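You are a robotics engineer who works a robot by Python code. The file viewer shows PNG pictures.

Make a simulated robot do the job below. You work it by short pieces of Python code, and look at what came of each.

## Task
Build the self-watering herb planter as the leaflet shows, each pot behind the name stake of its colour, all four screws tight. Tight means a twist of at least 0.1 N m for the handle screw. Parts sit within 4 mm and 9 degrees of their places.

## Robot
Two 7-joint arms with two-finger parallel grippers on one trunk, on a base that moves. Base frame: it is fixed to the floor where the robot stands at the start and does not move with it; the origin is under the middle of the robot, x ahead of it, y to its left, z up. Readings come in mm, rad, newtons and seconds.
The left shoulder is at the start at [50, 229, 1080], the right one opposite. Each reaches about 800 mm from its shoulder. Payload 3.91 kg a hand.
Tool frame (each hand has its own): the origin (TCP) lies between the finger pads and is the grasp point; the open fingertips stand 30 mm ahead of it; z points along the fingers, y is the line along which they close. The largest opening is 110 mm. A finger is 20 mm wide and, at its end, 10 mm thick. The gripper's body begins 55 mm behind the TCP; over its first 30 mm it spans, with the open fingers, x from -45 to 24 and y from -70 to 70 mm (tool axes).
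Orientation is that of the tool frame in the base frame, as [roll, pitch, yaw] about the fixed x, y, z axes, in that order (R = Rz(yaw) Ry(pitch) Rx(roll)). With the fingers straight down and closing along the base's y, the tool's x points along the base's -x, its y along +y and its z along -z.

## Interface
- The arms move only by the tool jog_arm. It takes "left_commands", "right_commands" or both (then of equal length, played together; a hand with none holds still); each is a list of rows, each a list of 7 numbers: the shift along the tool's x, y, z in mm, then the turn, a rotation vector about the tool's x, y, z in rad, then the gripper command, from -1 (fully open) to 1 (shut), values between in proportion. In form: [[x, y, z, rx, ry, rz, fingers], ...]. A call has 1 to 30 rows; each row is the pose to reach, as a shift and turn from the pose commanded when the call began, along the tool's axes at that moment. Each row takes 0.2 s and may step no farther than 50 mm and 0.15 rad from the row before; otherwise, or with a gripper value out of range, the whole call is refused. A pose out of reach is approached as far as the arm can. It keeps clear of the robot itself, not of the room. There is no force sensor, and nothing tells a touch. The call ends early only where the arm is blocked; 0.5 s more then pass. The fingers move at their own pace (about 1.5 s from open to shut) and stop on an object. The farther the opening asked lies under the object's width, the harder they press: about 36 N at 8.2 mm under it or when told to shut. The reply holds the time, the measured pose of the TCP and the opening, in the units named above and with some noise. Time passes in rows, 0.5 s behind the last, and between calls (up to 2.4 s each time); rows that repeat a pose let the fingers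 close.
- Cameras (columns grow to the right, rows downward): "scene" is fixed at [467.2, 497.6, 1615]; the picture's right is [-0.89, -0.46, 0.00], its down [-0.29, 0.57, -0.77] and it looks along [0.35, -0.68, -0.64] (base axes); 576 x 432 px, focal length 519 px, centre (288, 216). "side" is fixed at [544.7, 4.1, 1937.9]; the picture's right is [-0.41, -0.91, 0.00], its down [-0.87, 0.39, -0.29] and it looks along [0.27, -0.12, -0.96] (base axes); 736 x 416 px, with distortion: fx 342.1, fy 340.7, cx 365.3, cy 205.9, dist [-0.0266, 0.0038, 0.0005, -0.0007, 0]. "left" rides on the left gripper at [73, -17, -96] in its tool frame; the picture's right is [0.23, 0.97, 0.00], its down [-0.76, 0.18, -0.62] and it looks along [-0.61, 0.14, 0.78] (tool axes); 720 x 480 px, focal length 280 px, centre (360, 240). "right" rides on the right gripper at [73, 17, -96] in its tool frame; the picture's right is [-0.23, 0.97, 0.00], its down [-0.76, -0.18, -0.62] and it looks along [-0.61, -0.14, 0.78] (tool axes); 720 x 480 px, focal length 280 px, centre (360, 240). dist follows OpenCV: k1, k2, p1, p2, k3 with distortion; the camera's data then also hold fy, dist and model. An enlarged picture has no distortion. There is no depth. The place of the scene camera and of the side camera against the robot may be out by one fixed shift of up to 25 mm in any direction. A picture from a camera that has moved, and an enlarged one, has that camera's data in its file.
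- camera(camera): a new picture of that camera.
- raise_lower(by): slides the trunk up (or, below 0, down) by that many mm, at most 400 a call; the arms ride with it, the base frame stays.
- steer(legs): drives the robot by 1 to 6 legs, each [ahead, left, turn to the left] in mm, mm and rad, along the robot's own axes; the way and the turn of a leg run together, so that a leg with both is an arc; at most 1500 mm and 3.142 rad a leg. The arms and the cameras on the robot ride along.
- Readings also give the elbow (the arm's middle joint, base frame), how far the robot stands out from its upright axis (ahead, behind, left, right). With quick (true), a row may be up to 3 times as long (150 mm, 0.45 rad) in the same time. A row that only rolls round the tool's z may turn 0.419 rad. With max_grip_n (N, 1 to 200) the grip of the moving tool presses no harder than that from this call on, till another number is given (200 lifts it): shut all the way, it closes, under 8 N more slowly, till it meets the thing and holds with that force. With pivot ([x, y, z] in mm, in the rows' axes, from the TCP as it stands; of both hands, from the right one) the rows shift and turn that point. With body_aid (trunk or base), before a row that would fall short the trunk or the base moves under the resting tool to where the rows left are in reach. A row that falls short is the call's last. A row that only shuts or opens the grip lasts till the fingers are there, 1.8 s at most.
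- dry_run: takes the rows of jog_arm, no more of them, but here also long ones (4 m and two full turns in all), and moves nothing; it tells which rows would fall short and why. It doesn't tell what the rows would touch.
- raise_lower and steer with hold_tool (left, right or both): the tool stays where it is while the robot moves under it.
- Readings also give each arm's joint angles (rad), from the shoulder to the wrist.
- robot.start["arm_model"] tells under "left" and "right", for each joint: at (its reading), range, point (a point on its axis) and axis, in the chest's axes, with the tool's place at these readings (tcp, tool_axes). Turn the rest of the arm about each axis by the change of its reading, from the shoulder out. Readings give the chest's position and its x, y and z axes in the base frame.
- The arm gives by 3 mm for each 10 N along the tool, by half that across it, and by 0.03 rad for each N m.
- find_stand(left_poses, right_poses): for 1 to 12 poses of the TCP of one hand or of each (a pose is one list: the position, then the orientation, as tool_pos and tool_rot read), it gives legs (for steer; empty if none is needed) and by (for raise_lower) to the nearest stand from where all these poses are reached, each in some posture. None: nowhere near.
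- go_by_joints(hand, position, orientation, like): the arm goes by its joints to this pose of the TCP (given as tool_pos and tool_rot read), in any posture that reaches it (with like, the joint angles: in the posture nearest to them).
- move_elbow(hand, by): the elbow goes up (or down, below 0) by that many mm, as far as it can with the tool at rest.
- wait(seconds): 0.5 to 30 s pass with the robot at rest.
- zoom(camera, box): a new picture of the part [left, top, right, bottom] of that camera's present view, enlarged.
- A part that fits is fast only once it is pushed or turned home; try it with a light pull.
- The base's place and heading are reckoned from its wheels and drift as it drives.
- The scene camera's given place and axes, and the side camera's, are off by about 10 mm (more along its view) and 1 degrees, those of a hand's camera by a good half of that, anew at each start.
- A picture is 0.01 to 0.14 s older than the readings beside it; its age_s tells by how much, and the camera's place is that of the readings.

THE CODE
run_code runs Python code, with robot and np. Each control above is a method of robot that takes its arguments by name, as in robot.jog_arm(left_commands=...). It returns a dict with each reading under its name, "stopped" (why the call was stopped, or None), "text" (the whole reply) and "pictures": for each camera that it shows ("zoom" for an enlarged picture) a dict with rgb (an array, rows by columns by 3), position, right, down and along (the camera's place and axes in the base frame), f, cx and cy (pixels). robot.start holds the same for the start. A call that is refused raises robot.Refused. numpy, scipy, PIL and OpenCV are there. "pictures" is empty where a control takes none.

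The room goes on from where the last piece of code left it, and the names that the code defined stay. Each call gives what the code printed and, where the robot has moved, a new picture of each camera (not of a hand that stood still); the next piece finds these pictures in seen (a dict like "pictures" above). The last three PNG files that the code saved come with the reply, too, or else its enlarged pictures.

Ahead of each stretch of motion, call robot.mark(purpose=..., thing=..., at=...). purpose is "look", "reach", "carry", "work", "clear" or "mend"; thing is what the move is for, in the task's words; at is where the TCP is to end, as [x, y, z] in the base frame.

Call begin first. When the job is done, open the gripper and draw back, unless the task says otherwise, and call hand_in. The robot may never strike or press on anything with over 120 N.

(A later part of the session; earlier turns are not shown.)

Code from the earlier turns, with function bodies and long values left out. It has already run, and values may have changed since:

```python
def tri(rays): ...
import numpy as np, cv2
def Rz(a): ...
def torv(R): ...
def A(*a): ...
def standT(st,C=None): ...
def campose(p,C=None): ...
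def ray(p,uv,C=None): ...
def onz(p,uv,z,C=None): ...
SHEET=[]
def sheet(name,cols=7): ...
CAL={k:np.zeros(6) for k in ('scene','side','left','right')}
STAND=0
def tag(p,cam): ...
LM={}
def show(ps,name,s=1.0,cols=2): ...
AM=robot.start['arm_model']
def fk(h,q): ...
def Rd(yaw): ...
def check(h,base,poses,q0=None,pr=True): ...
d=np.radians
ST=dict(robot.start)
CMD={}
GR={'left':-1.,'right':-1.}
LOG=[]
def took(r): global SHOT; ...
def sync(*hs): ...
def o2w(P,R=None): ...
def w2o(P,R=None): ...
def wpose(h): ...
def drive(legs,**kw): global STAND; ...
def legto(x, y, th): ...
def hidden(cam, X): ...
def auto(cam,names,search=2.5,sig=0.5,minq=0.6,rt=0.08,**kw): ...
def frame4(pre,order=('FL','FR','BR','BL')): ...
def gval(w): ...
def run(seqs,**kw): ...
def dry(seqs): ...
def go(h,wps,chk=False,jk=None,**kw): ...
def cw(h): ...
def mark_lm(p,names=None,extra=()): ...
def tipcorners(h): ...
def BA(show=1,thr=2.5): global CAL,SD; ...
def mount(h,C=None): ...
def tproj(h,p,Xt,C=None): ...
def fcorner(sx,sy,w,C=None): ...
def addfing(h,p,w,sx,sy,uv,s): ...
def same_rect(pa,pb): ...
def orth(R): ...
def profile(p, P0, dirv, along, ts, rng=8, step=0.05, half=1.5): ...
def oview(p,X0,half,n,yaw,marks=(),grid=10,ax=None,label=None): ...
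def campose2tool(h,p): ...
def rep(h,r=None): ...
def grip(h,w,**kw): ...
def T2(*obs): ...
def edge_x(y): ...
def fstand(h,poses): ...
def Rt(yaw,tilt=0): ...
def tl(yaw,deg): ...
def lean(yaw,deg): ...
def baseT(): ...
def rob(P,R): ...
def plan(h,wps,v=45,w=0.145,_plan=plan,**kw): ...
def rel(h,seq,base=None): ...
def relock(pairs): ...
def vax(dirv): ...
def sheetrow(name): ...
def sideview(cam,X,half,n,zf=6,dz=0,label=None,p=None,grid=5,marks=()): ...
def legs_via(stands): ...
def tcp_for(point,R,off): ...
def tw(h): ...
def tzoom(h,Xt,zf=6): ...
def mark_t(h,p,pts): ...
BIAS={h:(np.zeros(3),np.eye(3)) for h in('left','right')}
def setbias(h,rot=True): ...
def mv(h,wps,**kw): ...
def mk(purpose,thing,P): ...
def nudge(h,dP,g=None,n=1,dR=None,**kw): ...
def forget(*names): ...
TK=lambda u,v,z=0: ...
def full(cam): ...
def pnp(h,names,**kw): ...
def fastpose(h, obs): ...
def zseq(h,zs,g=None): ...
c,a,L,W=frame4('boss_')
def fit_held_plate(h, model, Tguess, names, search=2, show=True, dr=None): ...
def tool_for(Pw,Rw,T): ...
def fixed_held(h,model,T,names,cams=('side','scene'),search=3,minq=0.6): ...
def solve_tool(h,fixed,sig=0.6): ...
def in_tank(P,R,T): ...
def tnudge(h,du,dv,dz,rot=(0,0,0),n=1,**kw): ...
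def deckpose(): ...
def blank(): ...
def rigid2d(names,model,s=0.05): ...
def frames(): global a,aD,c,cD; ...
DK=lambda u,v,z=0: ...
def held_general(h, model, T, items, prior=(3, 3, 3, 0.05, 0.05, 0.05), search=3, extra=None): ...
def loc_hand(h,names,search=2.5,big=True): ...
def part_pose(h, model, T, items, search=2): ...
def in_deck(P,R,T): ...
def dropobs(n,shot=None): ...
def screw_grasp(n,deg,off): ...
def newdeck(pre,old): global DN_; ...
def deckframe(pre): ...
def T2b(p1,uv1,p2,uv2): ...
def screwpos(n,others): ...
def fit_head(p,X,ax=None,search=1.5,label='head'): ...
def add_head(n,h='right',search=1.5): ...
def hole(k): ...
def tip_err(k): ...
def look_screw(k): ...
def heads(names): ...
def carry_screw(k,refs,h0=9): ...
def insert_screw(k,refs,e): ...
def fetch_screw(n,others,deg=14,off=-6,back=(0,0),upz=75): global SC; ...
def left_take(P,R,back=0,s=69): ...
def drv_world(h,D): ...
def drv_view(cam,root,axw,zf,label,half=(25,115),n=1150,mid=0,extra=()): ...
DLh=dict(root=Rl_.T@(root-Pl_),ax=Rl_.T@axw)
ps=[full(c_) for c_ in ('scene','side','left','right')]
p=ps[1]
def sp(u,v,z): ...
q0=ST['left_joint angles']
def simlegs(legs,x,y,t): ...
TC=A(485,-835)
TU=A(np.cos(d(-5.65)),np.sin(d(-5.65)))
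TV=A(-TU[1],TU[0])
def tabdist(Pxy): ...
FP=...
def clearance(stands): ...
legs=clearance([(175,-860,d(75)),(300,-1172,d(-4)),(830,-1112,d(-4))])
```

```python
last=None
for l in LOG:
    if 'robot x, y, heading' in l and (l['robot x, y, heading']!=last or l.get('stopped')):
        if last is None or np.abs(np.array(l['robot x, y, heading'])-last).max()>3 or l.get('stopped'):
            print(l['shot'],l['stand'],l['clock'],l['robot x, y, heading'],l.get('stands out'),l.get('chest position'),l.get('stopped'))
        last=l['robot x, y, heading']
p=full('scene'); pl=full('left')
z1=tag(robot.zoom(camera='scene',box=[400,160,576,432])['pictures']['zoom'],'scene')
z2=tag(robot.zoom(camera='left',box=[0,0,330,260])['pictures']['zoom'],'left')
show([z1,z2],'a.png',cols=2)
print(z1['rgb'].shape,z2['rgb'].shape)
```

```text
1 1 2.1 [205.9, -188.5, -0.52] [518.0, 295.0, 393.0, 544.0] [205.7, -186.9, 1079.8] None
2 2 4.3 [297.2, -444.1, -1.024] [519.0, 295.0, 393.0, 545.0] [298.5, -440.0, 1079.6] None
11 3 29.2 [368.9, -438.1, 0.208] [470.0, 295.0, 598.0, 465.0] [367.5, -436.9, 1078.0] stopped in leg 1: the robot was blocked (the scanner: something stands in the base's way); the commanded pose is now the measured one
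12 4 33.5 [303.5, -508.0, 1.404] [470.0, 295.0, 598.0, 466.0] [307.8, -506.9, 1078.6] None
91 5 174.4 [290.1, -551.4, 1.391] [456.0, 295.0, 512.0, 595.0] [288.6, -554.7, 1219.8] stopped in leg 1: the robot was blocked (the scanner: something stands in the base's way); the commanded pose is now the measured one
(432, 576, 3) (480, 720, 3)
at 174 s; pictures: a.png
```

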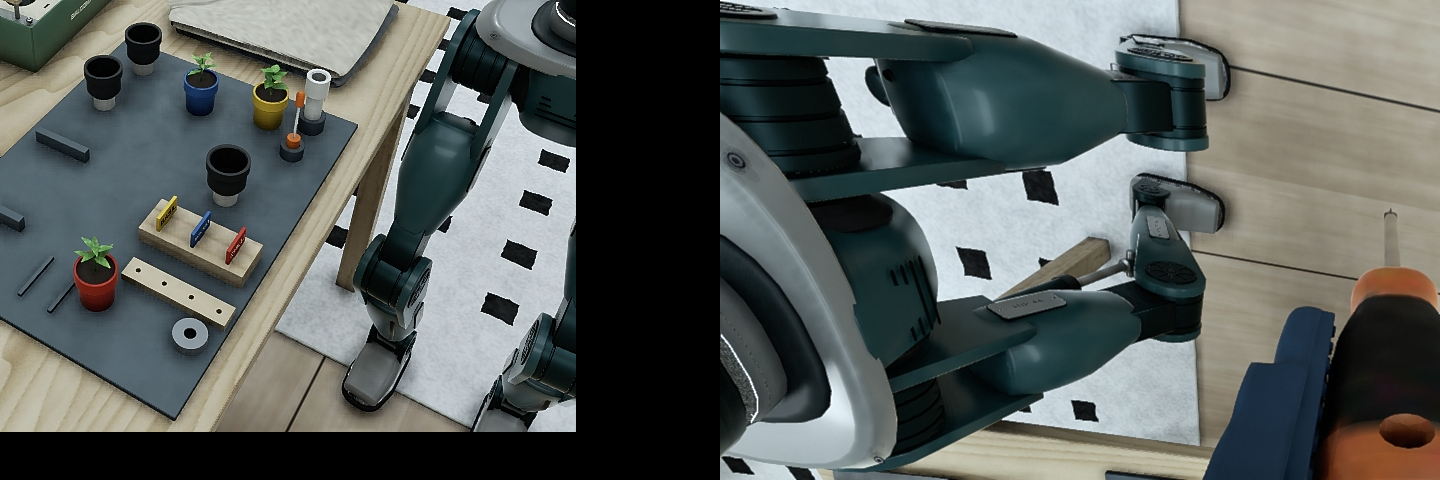

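```python
print('foot scene',np.round(onz(z1,A(345,289),0)),np.round(onz(z1,A(336,284),0)),np.round(onz(z1,A(353,292),0)))
print('foot left',np.round(onz(z2,A(1108-720,240),0)),np.round(onz(z2,A(1110-720,257),0)),np.round(onz(z2,A(1090-720,235),0)))
print('R toe',np.round(onz(z1,A(362,410),0)),np.round(onz(z2,A(1224-720,220),0)),'R heel',np.round(onz(z2,A(1135-720,175),0)))
print('L toe',np.round(onz(z2,A(1230-720,80),0)))
pr=full('right')
print('table corner',np.round(onz(pr,A(64,143),766)),np.round(onz(p,A(498,170),766)))
print('edge',np.round(onz(pr,A(430,10),766)))
print(baseT())
blank()
```

```text
foot scene [ 539. -773.    0.] [ 562. -778.    0.] [ 520. -773.    0.]
foot left [ 525. -775.    0.] [ 566. -780.    0.] [ 517. -814.    0.]
R toe [ 425. -491.    0.] [ 458. -495.    0.] R heel [ 378. -680.    0.]
L toe [ 187. -453.    0.]
table corner [ 483. -825.  766.] [ 483. -829.  766.]
edge [ 546. -158.  766.]
(array([ 296.4395, -562.7042,   -0.3995]), np.float64(1.4230442500472165))
at 174 s; pictures: z.png
```

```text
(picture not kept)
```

```python
LEGS=[(A(541,-796),24),(A(1120,-855),24)]
def clearance(stands):
    legs=legs_via(stands); Pb,tb=baseT(); tr=simlegs(legs,Pb[0],Pb[1],tb)
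    cl=np.array([tabdist(FP@Rz(t)[:2,:2].T+A(x,y)).min() for x,y,t in tr])
    dl=np.array([min(np.linalg.norm(np.maximum(np.abs(A(x,y)-c_)-r_,0)) for c_,r_ in LEGS) for x,y,t in tr])
    print(np.round(legs,2).tolist()); print('edge',np.round(cl[::6])); print('leg',np.round(dl[::6])); print('minx',tr[:,0].min(),'end',np.round(tr[-1],2)); return legs
legs=clearance([(110,-720,d(55)),(220,-1210,d(-4)),(830,-1112,d(-4))])
legs=clearance([(90,-700,d(60)),(170,-1210,d(-4)),(830,-1112,d(-4))])
legs=clearance([(140,-690,d(70)),(110,-1120,d(10)),(830,-1112,d(-4))])
legs=clearance([(130,-680,d(65)),(130,-1180,d(-4)),(830,-1112,d(-4))])
blank()
```

```text
[[-217.37, 116.01, -0.46], [-116.76, -511.94, -1.03], [601.68, 140.31, 0.0]]
edge [ 16.  25.  36.  48.  61.  75.  91. 108. 127. 146. 157. 122. 112. 139. 164. 178. 184. 184. 181. 204. 231. 192. 167. 152. 136. 120. 104.  89.  73.  57.]
leg [304. 303. 305. 310. 318. 329. 343. 358. 375. 394. 404. 369. 341. 320. 312. 318. 337. 368. 406. 451. 483. 441. 404. 374. 352. 340. 331. 333. 346. 369.]
minx 109.86355613973447 end [  829.86 -1112.26    -0.07]
[[-199.09, 150.62, -0.38], [-177.9, -514.18, -1.12], [651.56, 143.8, 0.0]]
edge [ 17.  30.  44.  59.  75.  92. 110. 128. 148. 168. 179. 142. 118. 140. 174. 200. 215. 220. 220. 241. 263. 213. 175. 155. 139. 123. 106.  90.  74.  58.]
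leg [304. 307. 313. 321. 332. 346. 361. 378. 396. 416. 426. 389. 361. 341. 333. 340. 361. 393. 434. 480. 514. 465. 422. 385. 357. 340. 330. 329. 342. 366.]
minx 89.86368129685017 end [  829.86 -1112.26    -0.07]
[[-162.4, 120.61, -0.2], [-313.51, -324.75, -1.05], [721.22, -29.77, -0.24]]
edge [ 16.  28.  39.  51.  63.  76.  89. 103. 117. 131. 138. 113.  95.  93. 134. 183. 224. 258. 285. 304. 302. 226. 152.  86.  57.  50.  45.  42.  41.  42.]
leg [304. 306. 309. 314. 321. 329. 339. 350. 361. 374. 381. 359. 345. 337. 338. 349. 370. 398. 432. 471. 495. 435. 379. 332. 296. 276. 275. 283. 310. 352.]
minx 109.86357569989138 end [  829.86 -1112.26    -0.07]
[[-161.09, 126.12, -0.29], [-269.78, -457.99, -1.2], [693.55, 116.66, 0.0]]
edge [ 16.  27.  39.  51.  64.  77.  91. 106. 121. 137. 144. 111.  86. 104. 152. 188. 216. 234. 240. 257. 274. 216. 167. 137. 124. 110.  96.  83.  69.  55.]
leg [304. 307. 311. 317. 325. 334. 345. 357. 371. 385. 391. 358. 335. 321. 319. 332. 358. 394. 438. 486. 520. 466. 418. 377. 345. 326. 318. 319. 334. 363.]
minx 129.8638573736606 end [  829.86 -1112.26    -0.07]
at 174 s; pictures: z.png
```

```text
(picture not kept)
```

```python
legs=legs_via([(90,-700,d(60)),(170,-1210,d(-4)),(830,-1112,d(-4))])
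r=drive(legs)
print(baseT())
```

```text
clock: 184.3
left_tool_pos: [1203.9, -894.2, 1182.7]
left_tool_rot: [3.14, -0.004, 1.527]
left_opening: 32.7
left_joint angles: [2.002, 0.859, -1.597, 1.92, 1.941, -1.756, -0.482]
left_elbow: [1060.0, -638.6, 1309.2]
right_tool_pos: [1110.3, -1408.4, 1170.6]
right_tool_rot: [3.141, -0.177, 1.529]
right_opening: 45.4
right_joint angles: [1.847, 1.407, -1.372, 2.117, -1.141, 1.817, -0.759]
right_elbow: [888.7, -1613.1, 1240.9]
trunk travel left (down, up): [-440.0, 63.0]
robot x, y, heading: [792.2, -1077.0, -0.042]
stands out: [455.0, 295.0, 511.0, 595.0]
chest position: [795.0, -1076.7, 1219.3]
chest axes: [[0.9992, -0.0399, 0.0006], [0.0399, 0.9992, 0.0002], [-0.0006, -0.0002, 1.0]]
cut short: leg 2
(array([  815.1213, -1071.9477,    -0.3262]), np.float64(-0.009955749952783567))
at 184 s; pictures: scene, right, left, side
```

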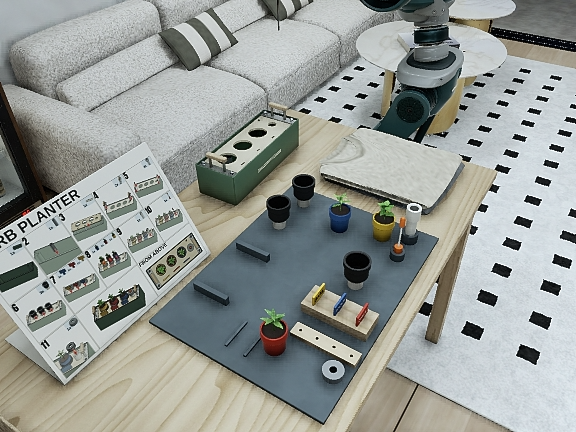

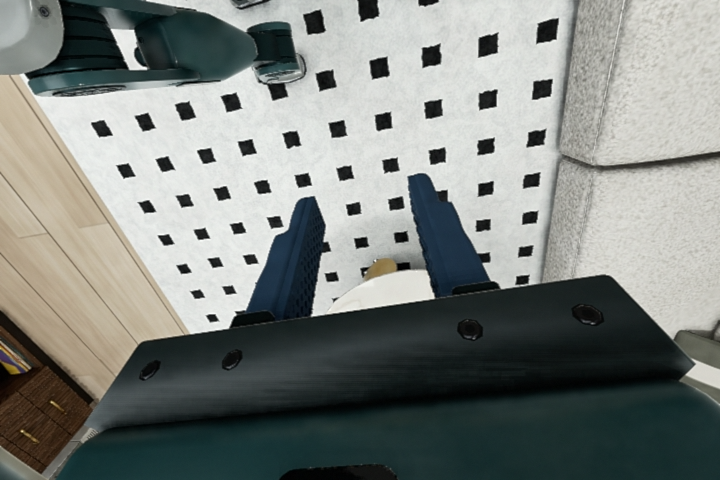

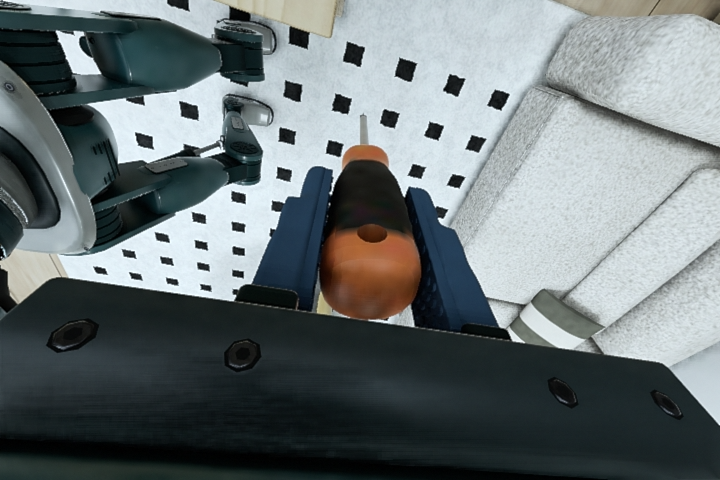

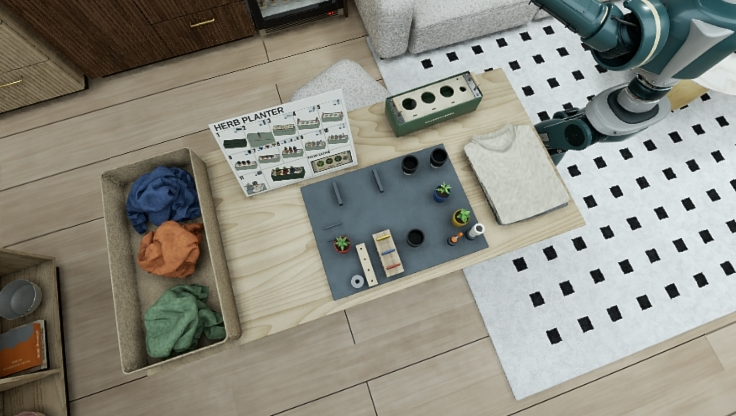

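```python
pS=full('side'); pL=full('left'); pR=full('right'); pC=full('scene')
zs=tag(robot.zoom(camera='side',box=[440,0,736,167])['pictures']['zoom'],'side')
zl=tag(robot.zoom(camera='left',box=[200,0,560,240])['pictures']['zoom'],'left')
# floor views in the world frame
X0=A(1300,-1150,8)
for p_,l_ in ((pS,'side'),(pL,'left'),(pR,'right')):
    oview(p_,X0,600,520,d(180),grid=100,label=l_)
sheetrow('a.png')
show([zs,zl],'b.png')
```

```text
at 184 s; pictures: a.png, b.png
```

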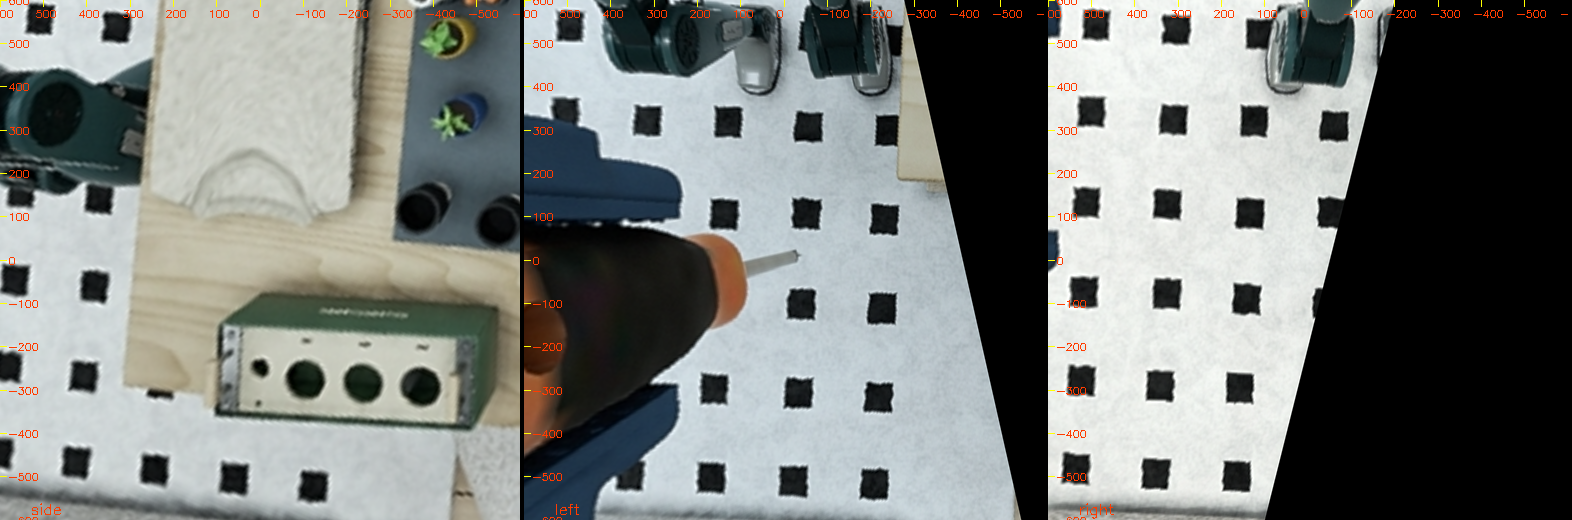

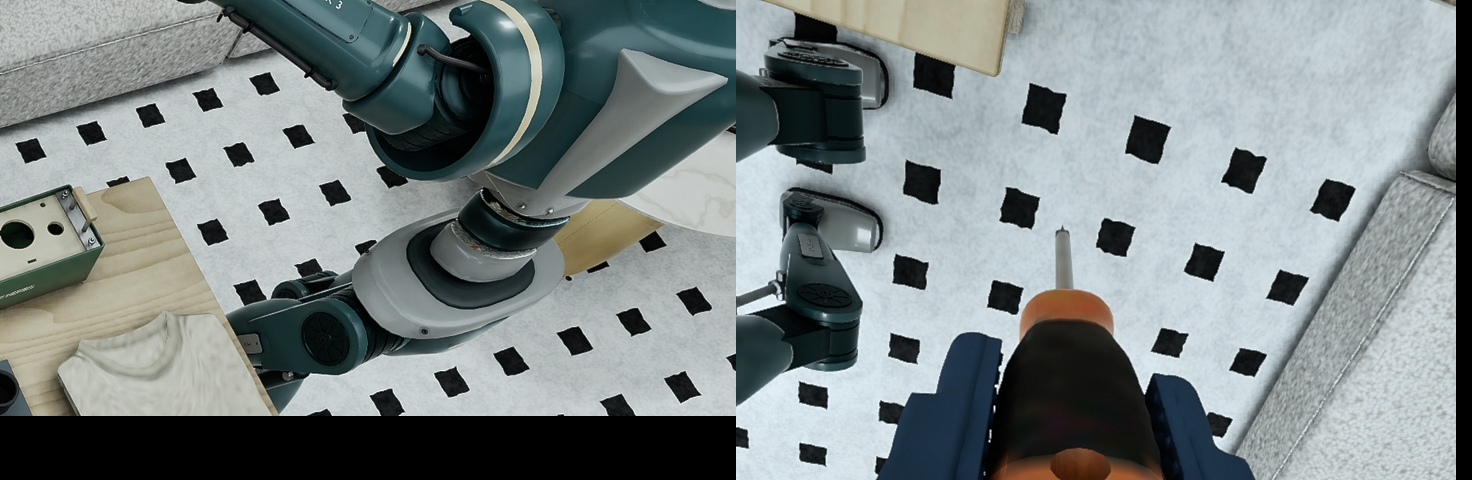

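```python
from scipy import ndimage as ndi
def squares(p,z=5,amin=1800,amax=6500):
    g=p['rgb'].astype(float).mean(2); m=g<70; lab,n=ndi.label(m); out=[]
    for i in range(1,n+1):
        mm=lab==i; ar=mm.sum()
        if ar<15 or ar>3000: continue
        ring=ndi.binary_dilation(mm,iterations=4)&~ndi.binary_dilation(mm,iterations=2)
        if (g[ring]>150).mean()<0.97: continue
        ys,xs=np.nonzero(mm); uv=A(xs.mean()+0.5,ys.mean()+0.5)
        X=onz(p,uv,z); ja=np.linalg.norm(np.cross(onz(p,uv+A(1,0),z)-X,onz(p,uv+A(0,1),z)-X))
        if amin<ar*ja<amax: out.append((uv,X))
    return out
sS=squares(zs)+squares(pS); sL=squares(pL); sR=squares(pR)
print(len(sS),len(sL),len(sR))
print('side',np.round([x[:2] for _,x in sS if x[0]>900]).tolist())
print('left',np.round([x[:2] for _,x in sL]).tolist())
corner=tri([ray(zs,A(149,177)),ray(pC,A(301,113))]); print('corner',corner,onz(zs,A(149,177),766),onz(zl,A(999-736,73),766))
blank()
```

```text
70 29 51
side [[1742.0, -1966.0], [1762.0, -1783.0], [1783.0, -1598.0], [1799.0, -1411.0], [1544.0, -1950.0], [1818.0, -1222.0], [1560.0, -1759.0], [1581.0, -1577.0], [1338.0, -1934.0], [1355.0, -1742.0], [1369.0, -1551.0], [1725.0, -1930.0], [1747.0, -1754.0], [1768.0, -1578.0], [1786.0, -1395.0], [1529.0, -1917.0], [1807.0, -1212.0], [1549.0, -1733.0], [1825.0, -1029.0], [1570.0, -1558.0], [1329.0, -1902.0], [1347.0, -1718.0], [1578.0, -1047.0], [1362.0, -1534.0], [1587.0, -914.0], [1593.0, -779.0]]
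left [[1000.0, -911.0], [1207.0, -917.0], [1413.0, -923.0], [1619.0, -931.0], [993.0, -1093.0], [1819.0, -940.0], [1193.0, -1098.0], [575.0, -1263.0], [1402.0, -1110.0], [1608.0, -1117.0], [981.0, -1278.0], [362.0, -1439.0], [1812.0, -1128.0], [1195.0, -1288.0], [1598.0, -1312.0], [979.0, -1466.0], [1804.0, -1318.0], [759.0, -1644.0], [547.0, -1820.0], [751.0, -1835.0], [328.0, -2004.0], [537.0, -2016.0], [743.0, -2016.0], [111.0, -2178.0], [318.0, -2189.0], [528.0, -2193.0], [733.0, -2212.0], [319.0, -2375.0], [524.0, -2388.0]]
corner (array([1167.2546, -908.446 ,  753.735 ]), [np.float64(20.173617129201542), np.float64(20.173617129201492)]) [1182.2366 -897.992   766.    ] [1167.8546 -841.1018  766.    ]
at 184 s; pictures: z.png
```

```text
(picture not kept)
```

```python
sS=squares(zs)
for bx in ([440,120,736,287],[440,249,736,416]):
    sS+=squares(tag(robot.zoom(camera='side',box=bx)['pictures']['zoom'],'side'))
QS=np.array([x for _,x in sS]); print(len(QS))
LM['tcorner']=onz(zs,A(149,177),766)
pairs=[('tcorner',zl,(999-736,73))]
c0=A(1168,-841,0); c1=A(1182,-898,0)
for p_,ss in ((pL,sL),(pR,sR)):
    for uv,X in ss:
        Xg=c1+Rz(-0.06)@(X-c0); dd=np.linalg.norm(QS-Xg,axis=1); j=dd.argmin()
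        if dd[j]<60 and X[1]>-2100: LM['sq%d'%j]=QS[j]; pairs.append(('sq%d'%j,p_,uv))
print(len(pairs))
relock(pairs)
for n in [n for n in LM if n.startswith('sq')]: del LM[n]
print(baseT(),np.degrees(baseT()[1]))
print(onz(zl,A(999-736,73),766),LM['tcorner'])
print(cw('left'))
blank()
```

```text
65
39
relock [ 12.2757 -45.3081  -0.0511] [ 9.2 -6.7  0.8 -4.6  2.4 -1.4  3.3 -1.9  1.1 -4.   0.6 -5.4  2.4 -4.7  0.9 -7.4  1.9 -6.6  0.6 -6.3  0.9  2.8  0.8  2.   1.3  2.4  0.3  2.  -1.7  2.3 -1.8  2.1 -1.7
  2.5  0.6  2.5 -0.5  1.8  0.9  2.1 -0.9  1.8  0.6  1.5 -1.6  2.  -1.7  2.1 -2.   1.6  0.9  2.4 -0.9  1.1 -0.6  1.3  1.3  2.1 -1.4  1.3 -1.5  1.7 -1.5  1.3 -1.3  1.6
 -0.6  1.6 -2.7  0.8 -2.9  0.5 -1.1  1.  -1.9  1.1 -2.5 -0.2 -0.5]
(array([  827.3905, -1117.2523,    -0.3262]), np.float64(-0.06108031724871176)) -3.499644389671308
[1191.4536 -904.7299  766.    ] [1182.2366 -897.992   766.    ]
(array([1242.7137, -941.9707, 1182.2452]), array([[ 0.0628,  0.998 ,  0.0017],
       [ 0.998 , -0.0628,  0.0036],
       [ 0.0037,  0.0014, -1.    ]]))
at 184 s; pictures: z.png
```

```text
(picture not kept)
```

```python
TIP=A(0,0,170)
BIAS['left']=(A(0,0,0.),np.eye(3))
print({k:np.round(hole(k),1) for k in ('BR','FR','FL','BL')},np.degrees(a))
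H=hole('BR')
s=plan('left',[(H+A(0,0,170+53),Rd(d(-13))),(H+A(0,0,170+14),Rd(d(77)))])
print(len(s)); dry({'left':s})
Pe=H+A(0,0,174)
s2=plan('left',[(H+A(0,0,170+53),Rd(d(-13))),(Pe,Rd(d(77))),(Pe,Rd(d(-13))),(Pe,Rd(d(-103))),(Pe,Rd(d(-193)))])
dry({'left':s2})
print(ST["left joints allow a turn about the tool's z of"])
blank()
```

```text
{'BR': array([1158.4, -691.1,  852.7]), 'FR': array([1066.6, -686.1,  852.7]), 'FL': array([1082.2, -380.9,  852.7]), 'BL': array([1174.1, -385.4,  852.7])} -92.94516068890267
23
dry: every row is in reach
dry: every row is in reach
[2.443, -3.84]
at 184 s; pictures: scene, side, z.png
```

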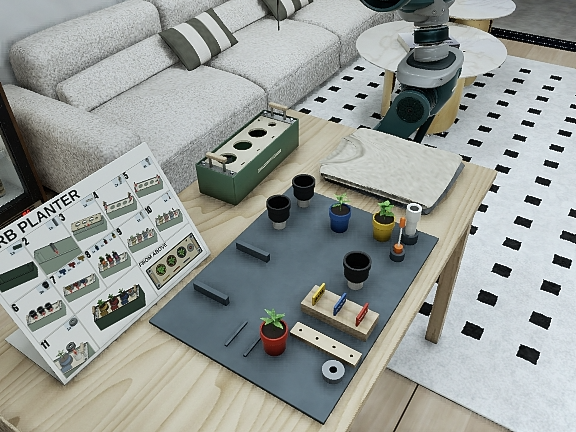

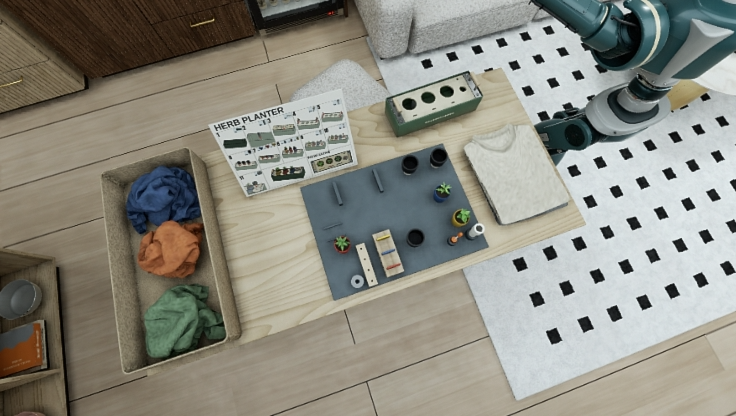

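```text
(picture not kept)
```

```python
P1=H+A(0,0,170+53)
mk('carry','screwdriver to the back right screw',P1)
mv('left',[(P1,Rd(d(-13)))])
pl=full('left')
mark_lm(pl,['E_1','E_2','E_3','E_tube'],[(k,hole(k)+A(0,0,7.7)) for k in ('BR','FR','FL','BL')])
z=tzoom('left',A(0,0,200),4); SHEET.append(z['rgb'].astype(np.uint8))
sheetrow('a.png')
```

```text
left at [1157.5 -689.4 1073.9] meas-cmd [-0.9  1.6 -1.8] [-0.003   0.0048 -0.0018] cam [-1.3  0.5 -1.8] [-0.0027  0.0047 -0.0015] open 32.7 q [ 1.93  1.74 -1.73  2.11  1.63 -1.77  0.22] chest z 1217.6 t 187.3
at 187 s; pictures: scene, left, side, a.png
```

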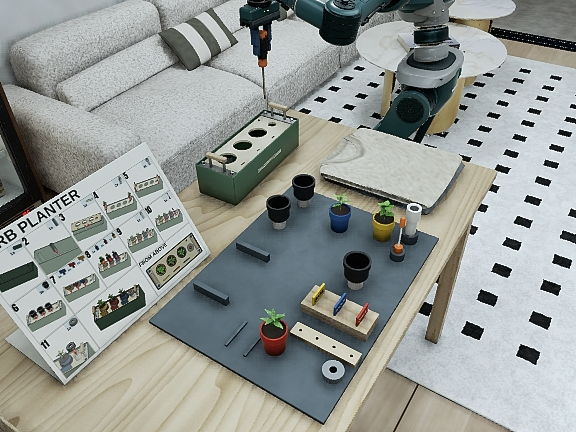

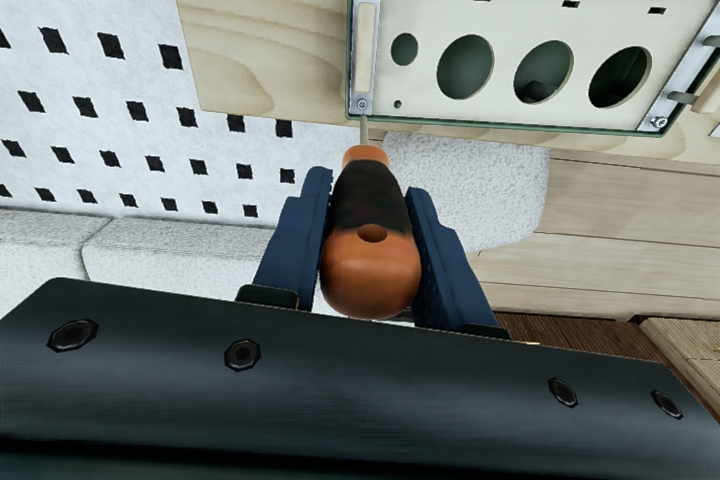

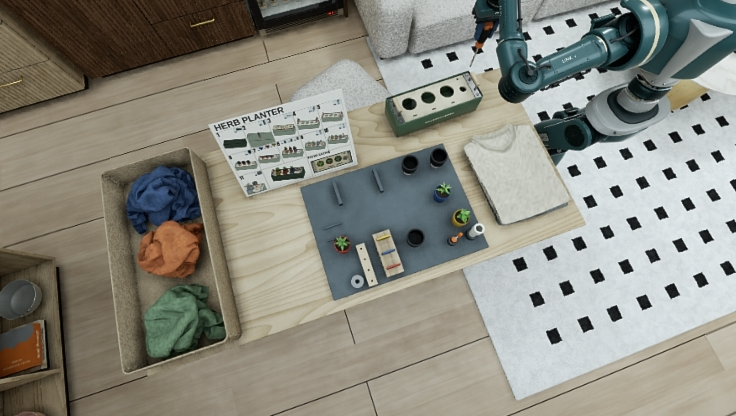

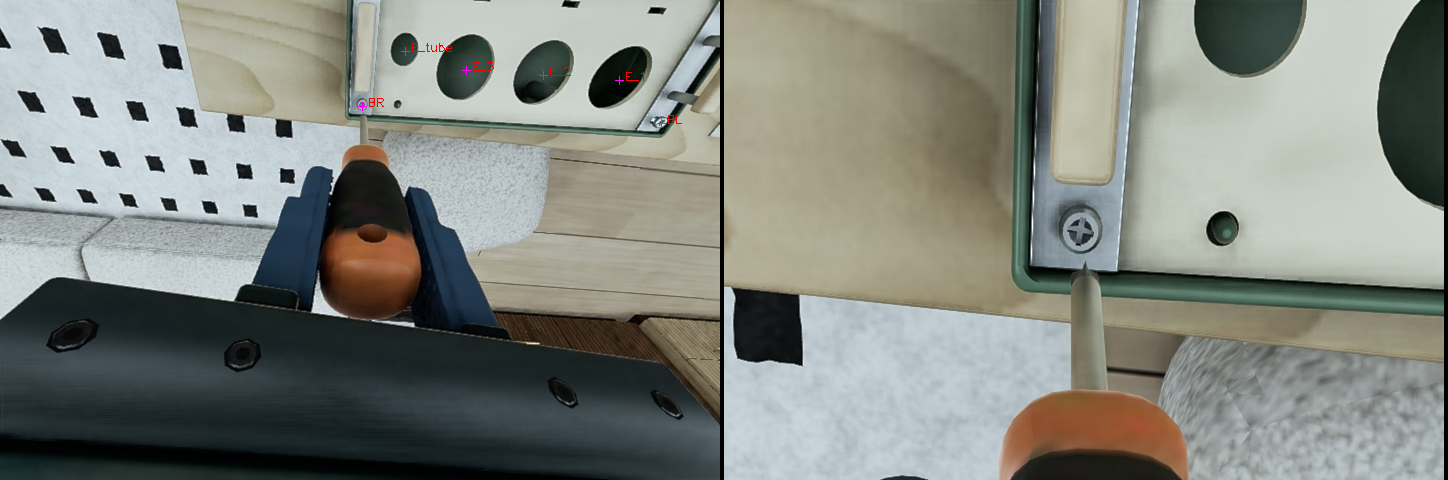

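```python
o=auto('left',['E_tube','E_1','E_2','E_3'],search=3.5)
sheet('a.png',4)
BA(0)
print(CAL['st%d'%STAND], tw('left'))
setbias('left')
z=tzoom('left',A(0,0,200),6)
oview(z,H+A(0,0,7.7),12,600,a,grid=2,marks=[H+A(0,0,7.7)],label='BR')
P_,R_=tw('left'); T_=P_+R_@TIP
oview(z,T_,12,600,a,grid=2,marks=[T_],label='tip')
sheetrow('b.png')
print(T_-H)
```

```text
left ok: {'E_tube': [-1.1, -1.2], 'E_1': [-0.9, -1.1], 'E_2': [-1.0, -1.2], 'E_3': [-1.1, -1.2]}
[ 36.4339 -38.9832  -0.1964  -0.0002   0.0001  -0.0185] (array([1157.9948, -689.4469, 1073.8859]), array([[-0.9742,  0.2258, -0.0047],
       [ 0.2258,  0.9742, -0.0029],
       [ 0.0039, -0.0039, -1.    ]]))
bias [-1.25  0.43 -2.01] [-0.003   0.0048 -0.0015]
[-1.2413  1.1371 51.1954]
at 187 s; pictures: a.png, b.png
```

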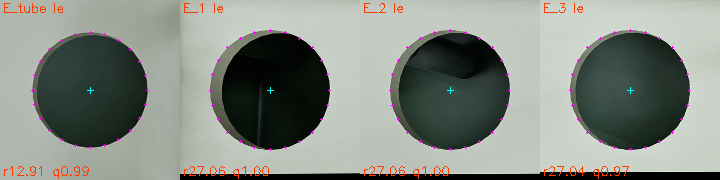

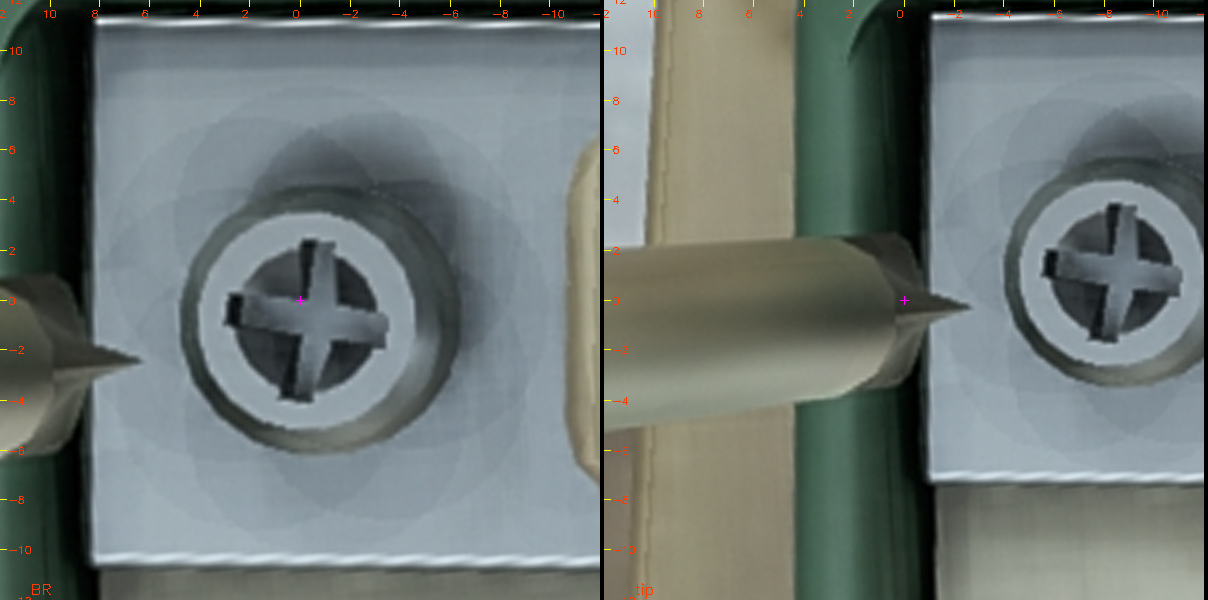

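```python
for cam in ('scene','side'):
    sideview(cam,T_,(40,25),640,zf=6,label=cam,marks=[T_,H+A(0,0,7.7)],grid=5)
z=tzoom('left',A(0,0,170),6)
o_,_=campose(z); dv=T_-o_
oview(z,T_,(40,25),640,0,ax=vax(A(-dv[1],dv[0],0)),grid=5,marks=[T_],label='left')
sheetrow('a.png')
print(DLh)
```

```text
{'root': array([-0.3658, -0.1516, 68.5468]), 'ax': array([ 0.0011,  0.0007, -1.    ])}
at 187 s; pictures: a.png
```

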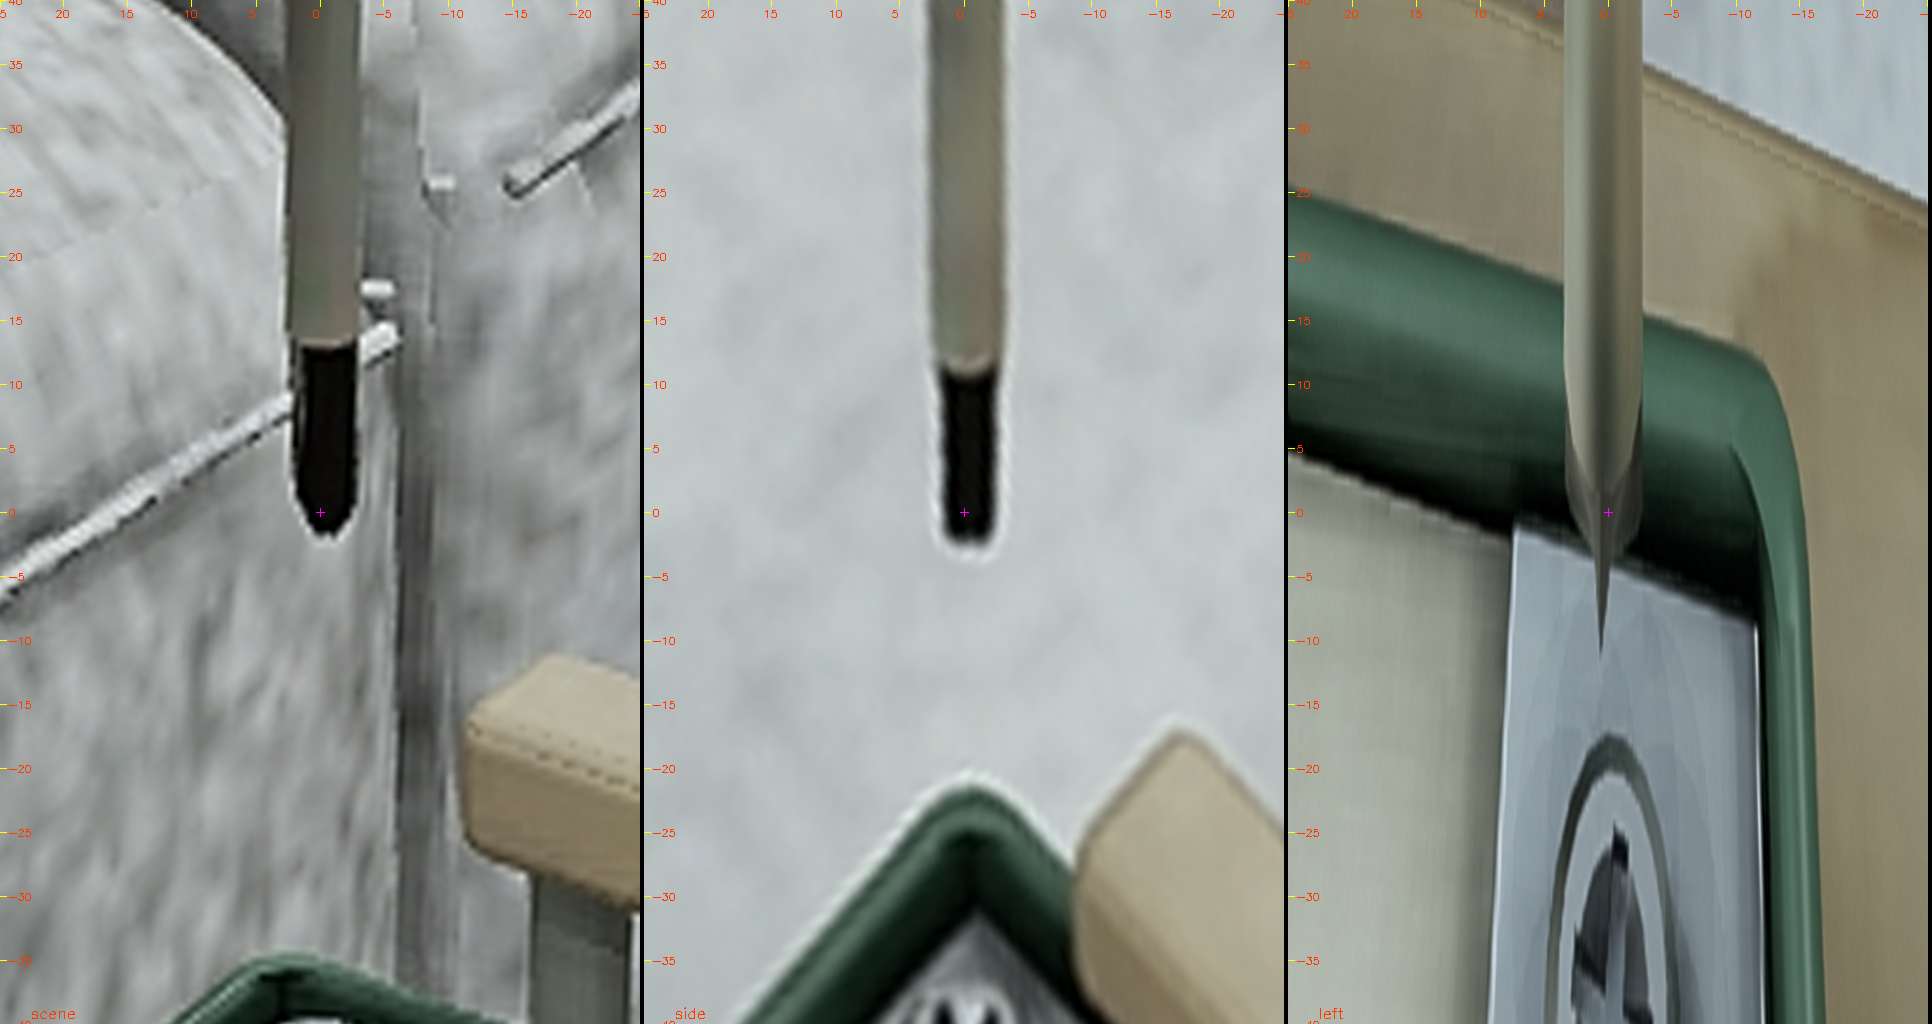

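```python
TIP=A(-0.4,0.2,170)
SC={}
SC['BR']=H+Rz(a)@A(-0.8,-0.3,7.7)
def tip_pose(S,yaw,dz):
    R=Rd(d(yaw)); return S+A(0,0,dz)-R@TIP,R
def look_tip(k,zt=None,half=10,cams=('scene',),names=('E_tube','E_1','E_2','E_3'),name='a.png'):
    full('left')
    o=auto('left',list(names),search=2.0); SHEET.clear()
    if o: fastpose('left',o)
    P_,R_=tw('left'); T_=P_+R_@TIP; S=SC[k].copy()
    if zt is not None: S[2]=hole(k)[2]+zt
    z=tzoom('left',A(0,0,175),6)
    oview(z,S,half,560,a,grid=2,marks=[S,T_],label=k+' head plane')
    for cam in cams: sideview(cam,hole(k),(15,15),560,zf=6,dz=8,label=cam,marks=[T_,S,hole(k)],grid=2)
    sheetrow(name)
    yaw=np.degrees(np.arctan2(-R_[1,0],-R_[0,0]))
    print('tip-screw (u,v,z)',np.round(Rz(-a)@(T_-S),2),'tip over plate',round(T_[2]-hole(k)[2],2),'yaw',round(yaw,1),'tilt',np.round(R_[:2,2],4),'n',len(o))
    return T_
Pn,Rn=tip_pose(SC['BR'],80,4)
mk('carry','screwdriver to the back right screw',Pn)
mv('left',[(Pn,Rn)],vend=(8,4))
T_=look_tip('BR')
```

```text
left at [1158.5 -690.9 1034.3] meas-cmd [-1.   0.2 -2.1] [-0.0001 -0.0004 -0.0036] cam [ 0.9 -1.2 -1.4] [ 0.001  -0.0012 -0.0042] open 32.7 q [ 1.83  1.75 -1.77  2.14  1.56 -1.64  1.84] chest z 1217.4 t 190.9
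left ok: {'E_tube': [2.6, -0.9]}
tip-screw (u,v,z) [0.25 0.78 5.21] tip over plate 12.15 yaw 79.9 tilt [0.0047 0.0044] n 1
at 191 s; pictures: scene, left, side, a.png
```

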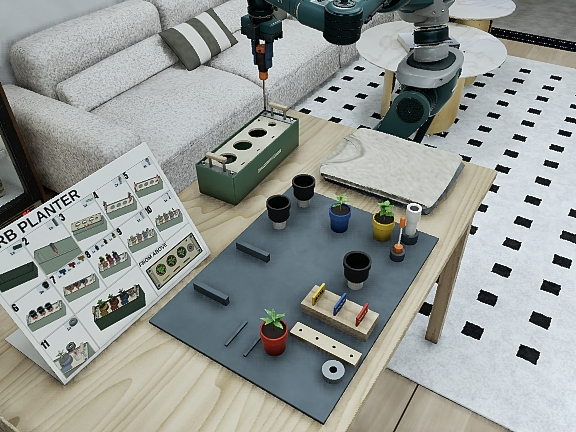

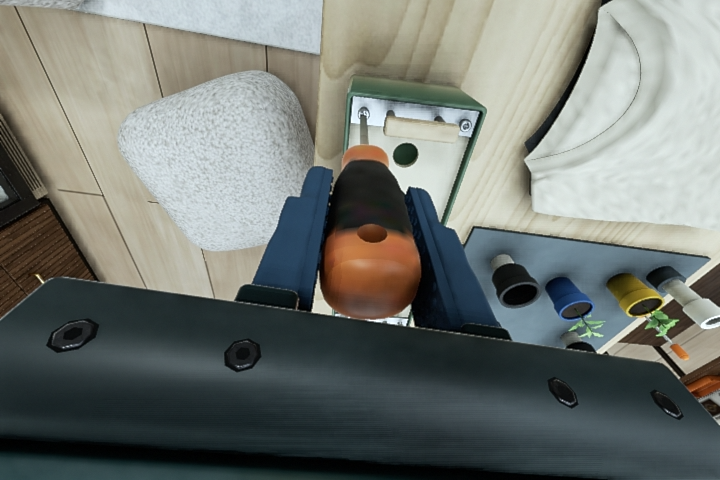

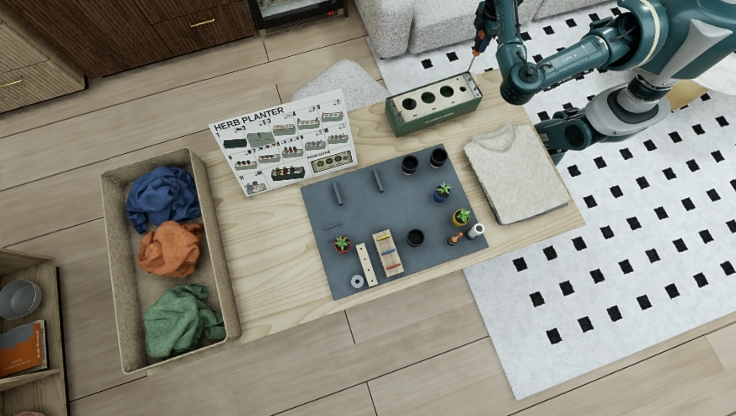

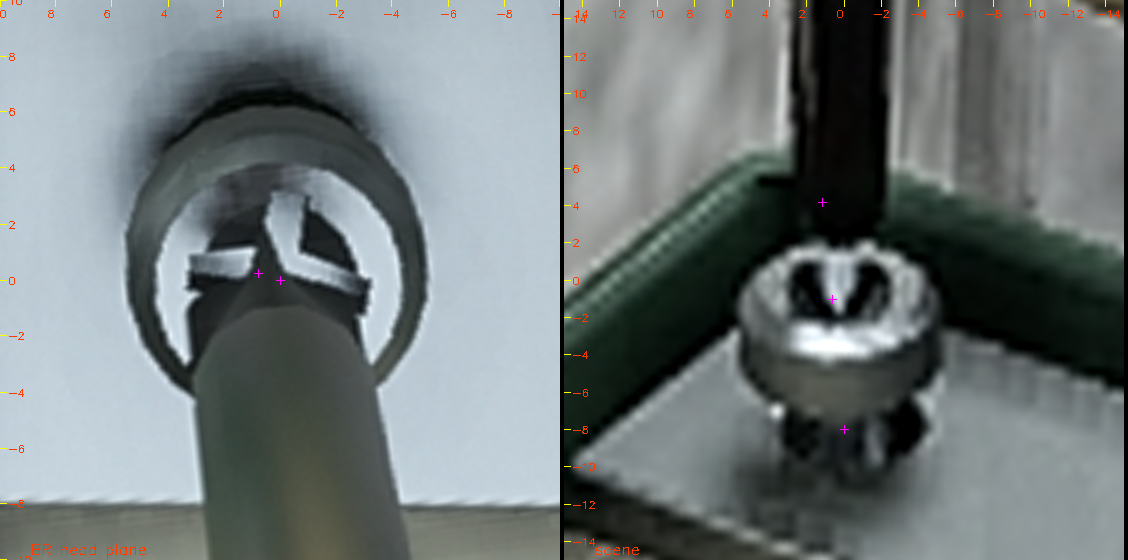

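```python
setbias('left')
def roll_seq(h,ang,dz=0,step=0.4,ease=True,g=None,start=None):
    # pure roll about the tool's z (ang>0 tightens); dz is a world-z shift spread over the stroke
    P,R=(start or CMD[h])[:2]; n=int(np.ceil(abs(ang)/step-1e-9)); g=GR[h] if g is None else g
    fr=np.arange(1,n+1)/n
    return [(P+A(0,0,dz*f),R@Rz(ang*f),g) for f in fr]
def lag(h,n=6):
    E=[]
    for i in range(n):
        pp=tag(robot.camera(camera=h)['pictures'][h],h); P2,R2=campose2tool(h,pp)
        E.append(np.r_[standT(STAND)[0]@(P2-CMD[h][0]),torv(CMD[h][1].T@R2)])
    E=np.array(E); print('lag mm',np.round(E.mean(0)[:3],2),'rot(tool)',np.round(E.mean(0)[3:],4),'sd',np.round(E.std(0),4)); return E.mean(0)
lag('left')
Pn=tw('left')[0]+A(0,0,-8.5)
mk('work','back right screw',Pn)
run({'left':zseq('left',[-3.5,-6.5,-8.5])})
lag('left')
T_=look_tip('BR',zt=7.8)
```

```text
bias [-1.28 -0.61 -0.8 ] [ 0.0014  0.0001 -0.0038]
lag mm [ 0.89 -1.17 -1.43] rot(tool) [ 0.0011 -0.0011  0.0042] sd [0. 0. 0. 0. 0. 0.]
left at [1159.6 -691.5 1032.2] meas-cmd [ 0.1 -0.3  4.3] [ 0.0019 -0.0007 -0.0046] cam [-1.5 -0.5  3.3] [ 0.0027 -0.0003 -0.0041] open 32.7 q [ 1.82  1.75 -1.78  2.14  1.55 -1.62  1.84] chest z 1220.0 t 191.7
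lag mm [-1.5  -0.46  3.31] rot(tool) [-0.0001 -0.0027  0.0041] sd [0. 0. 0. 0. 0. 0.]
left ok: {'E_tube': [0.5, -0.6]}
tip-screw (u,v,z) [-0.58  0.15  0.23] tip over plate 8.03 yaw 79.9 tilt [0.0049 0.006 ] n 1
at 192 s; pictures: scene, left, side, a.png
```

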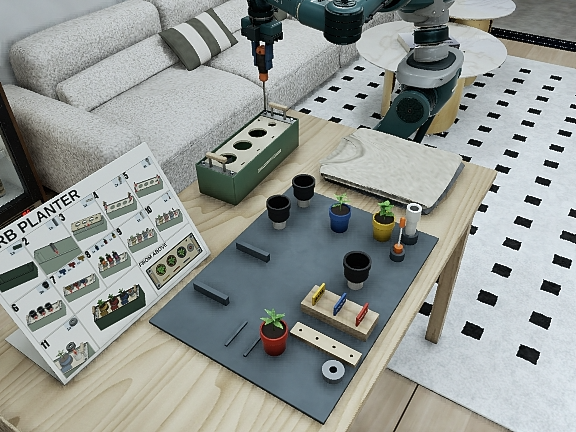

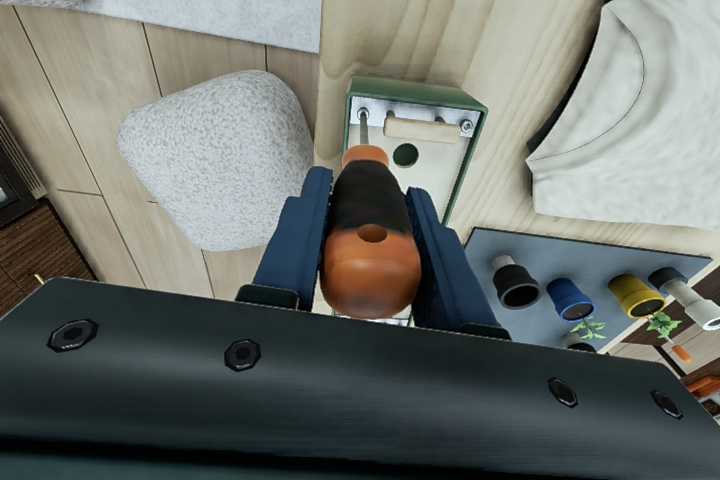

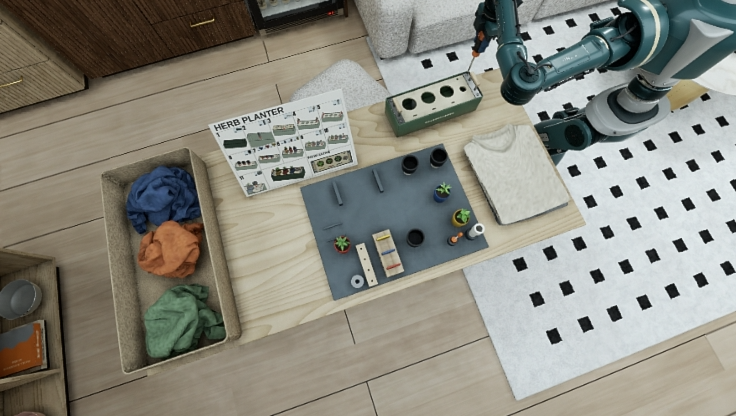

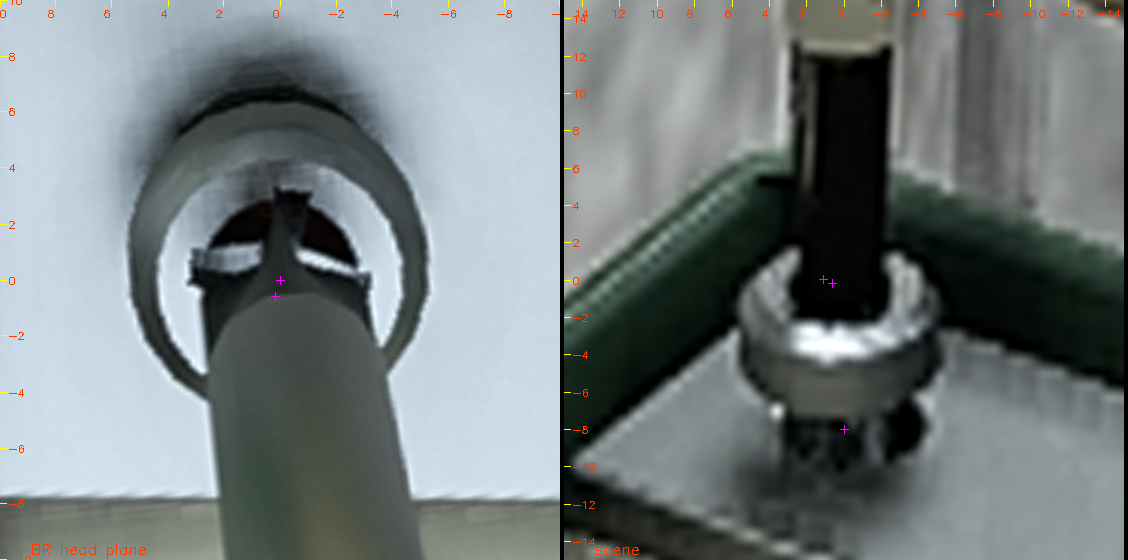

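```python
run({'left':roll_seq('left',0.6,step=0.2)})
T_=look_tip('BR',zt=7.8)
```

```text
left at [1158.5 -691.6 1030.7] meas-cmd [-1.  -0.5  2.8] [0.0006 0.0002 0.0014] cam [ 0.4 -0.2  3.5] [ 0.0017 -0.0006  0.003 ] open 32.7 q [ 1.85  1.75 -1.81  2.13  1.54 -1.62  1.24] chest z 1218.4 t 192.7
left ok: {'E_tube': [2.3, 0.2]}
tip-screw (u,v,z) [0.02 0.56 0.15] tip over plate 7.95 yaw 45.9 tilt [0.0042 0.0046] n 1
at 193 s; pictures: scene, left, side, a.png
```

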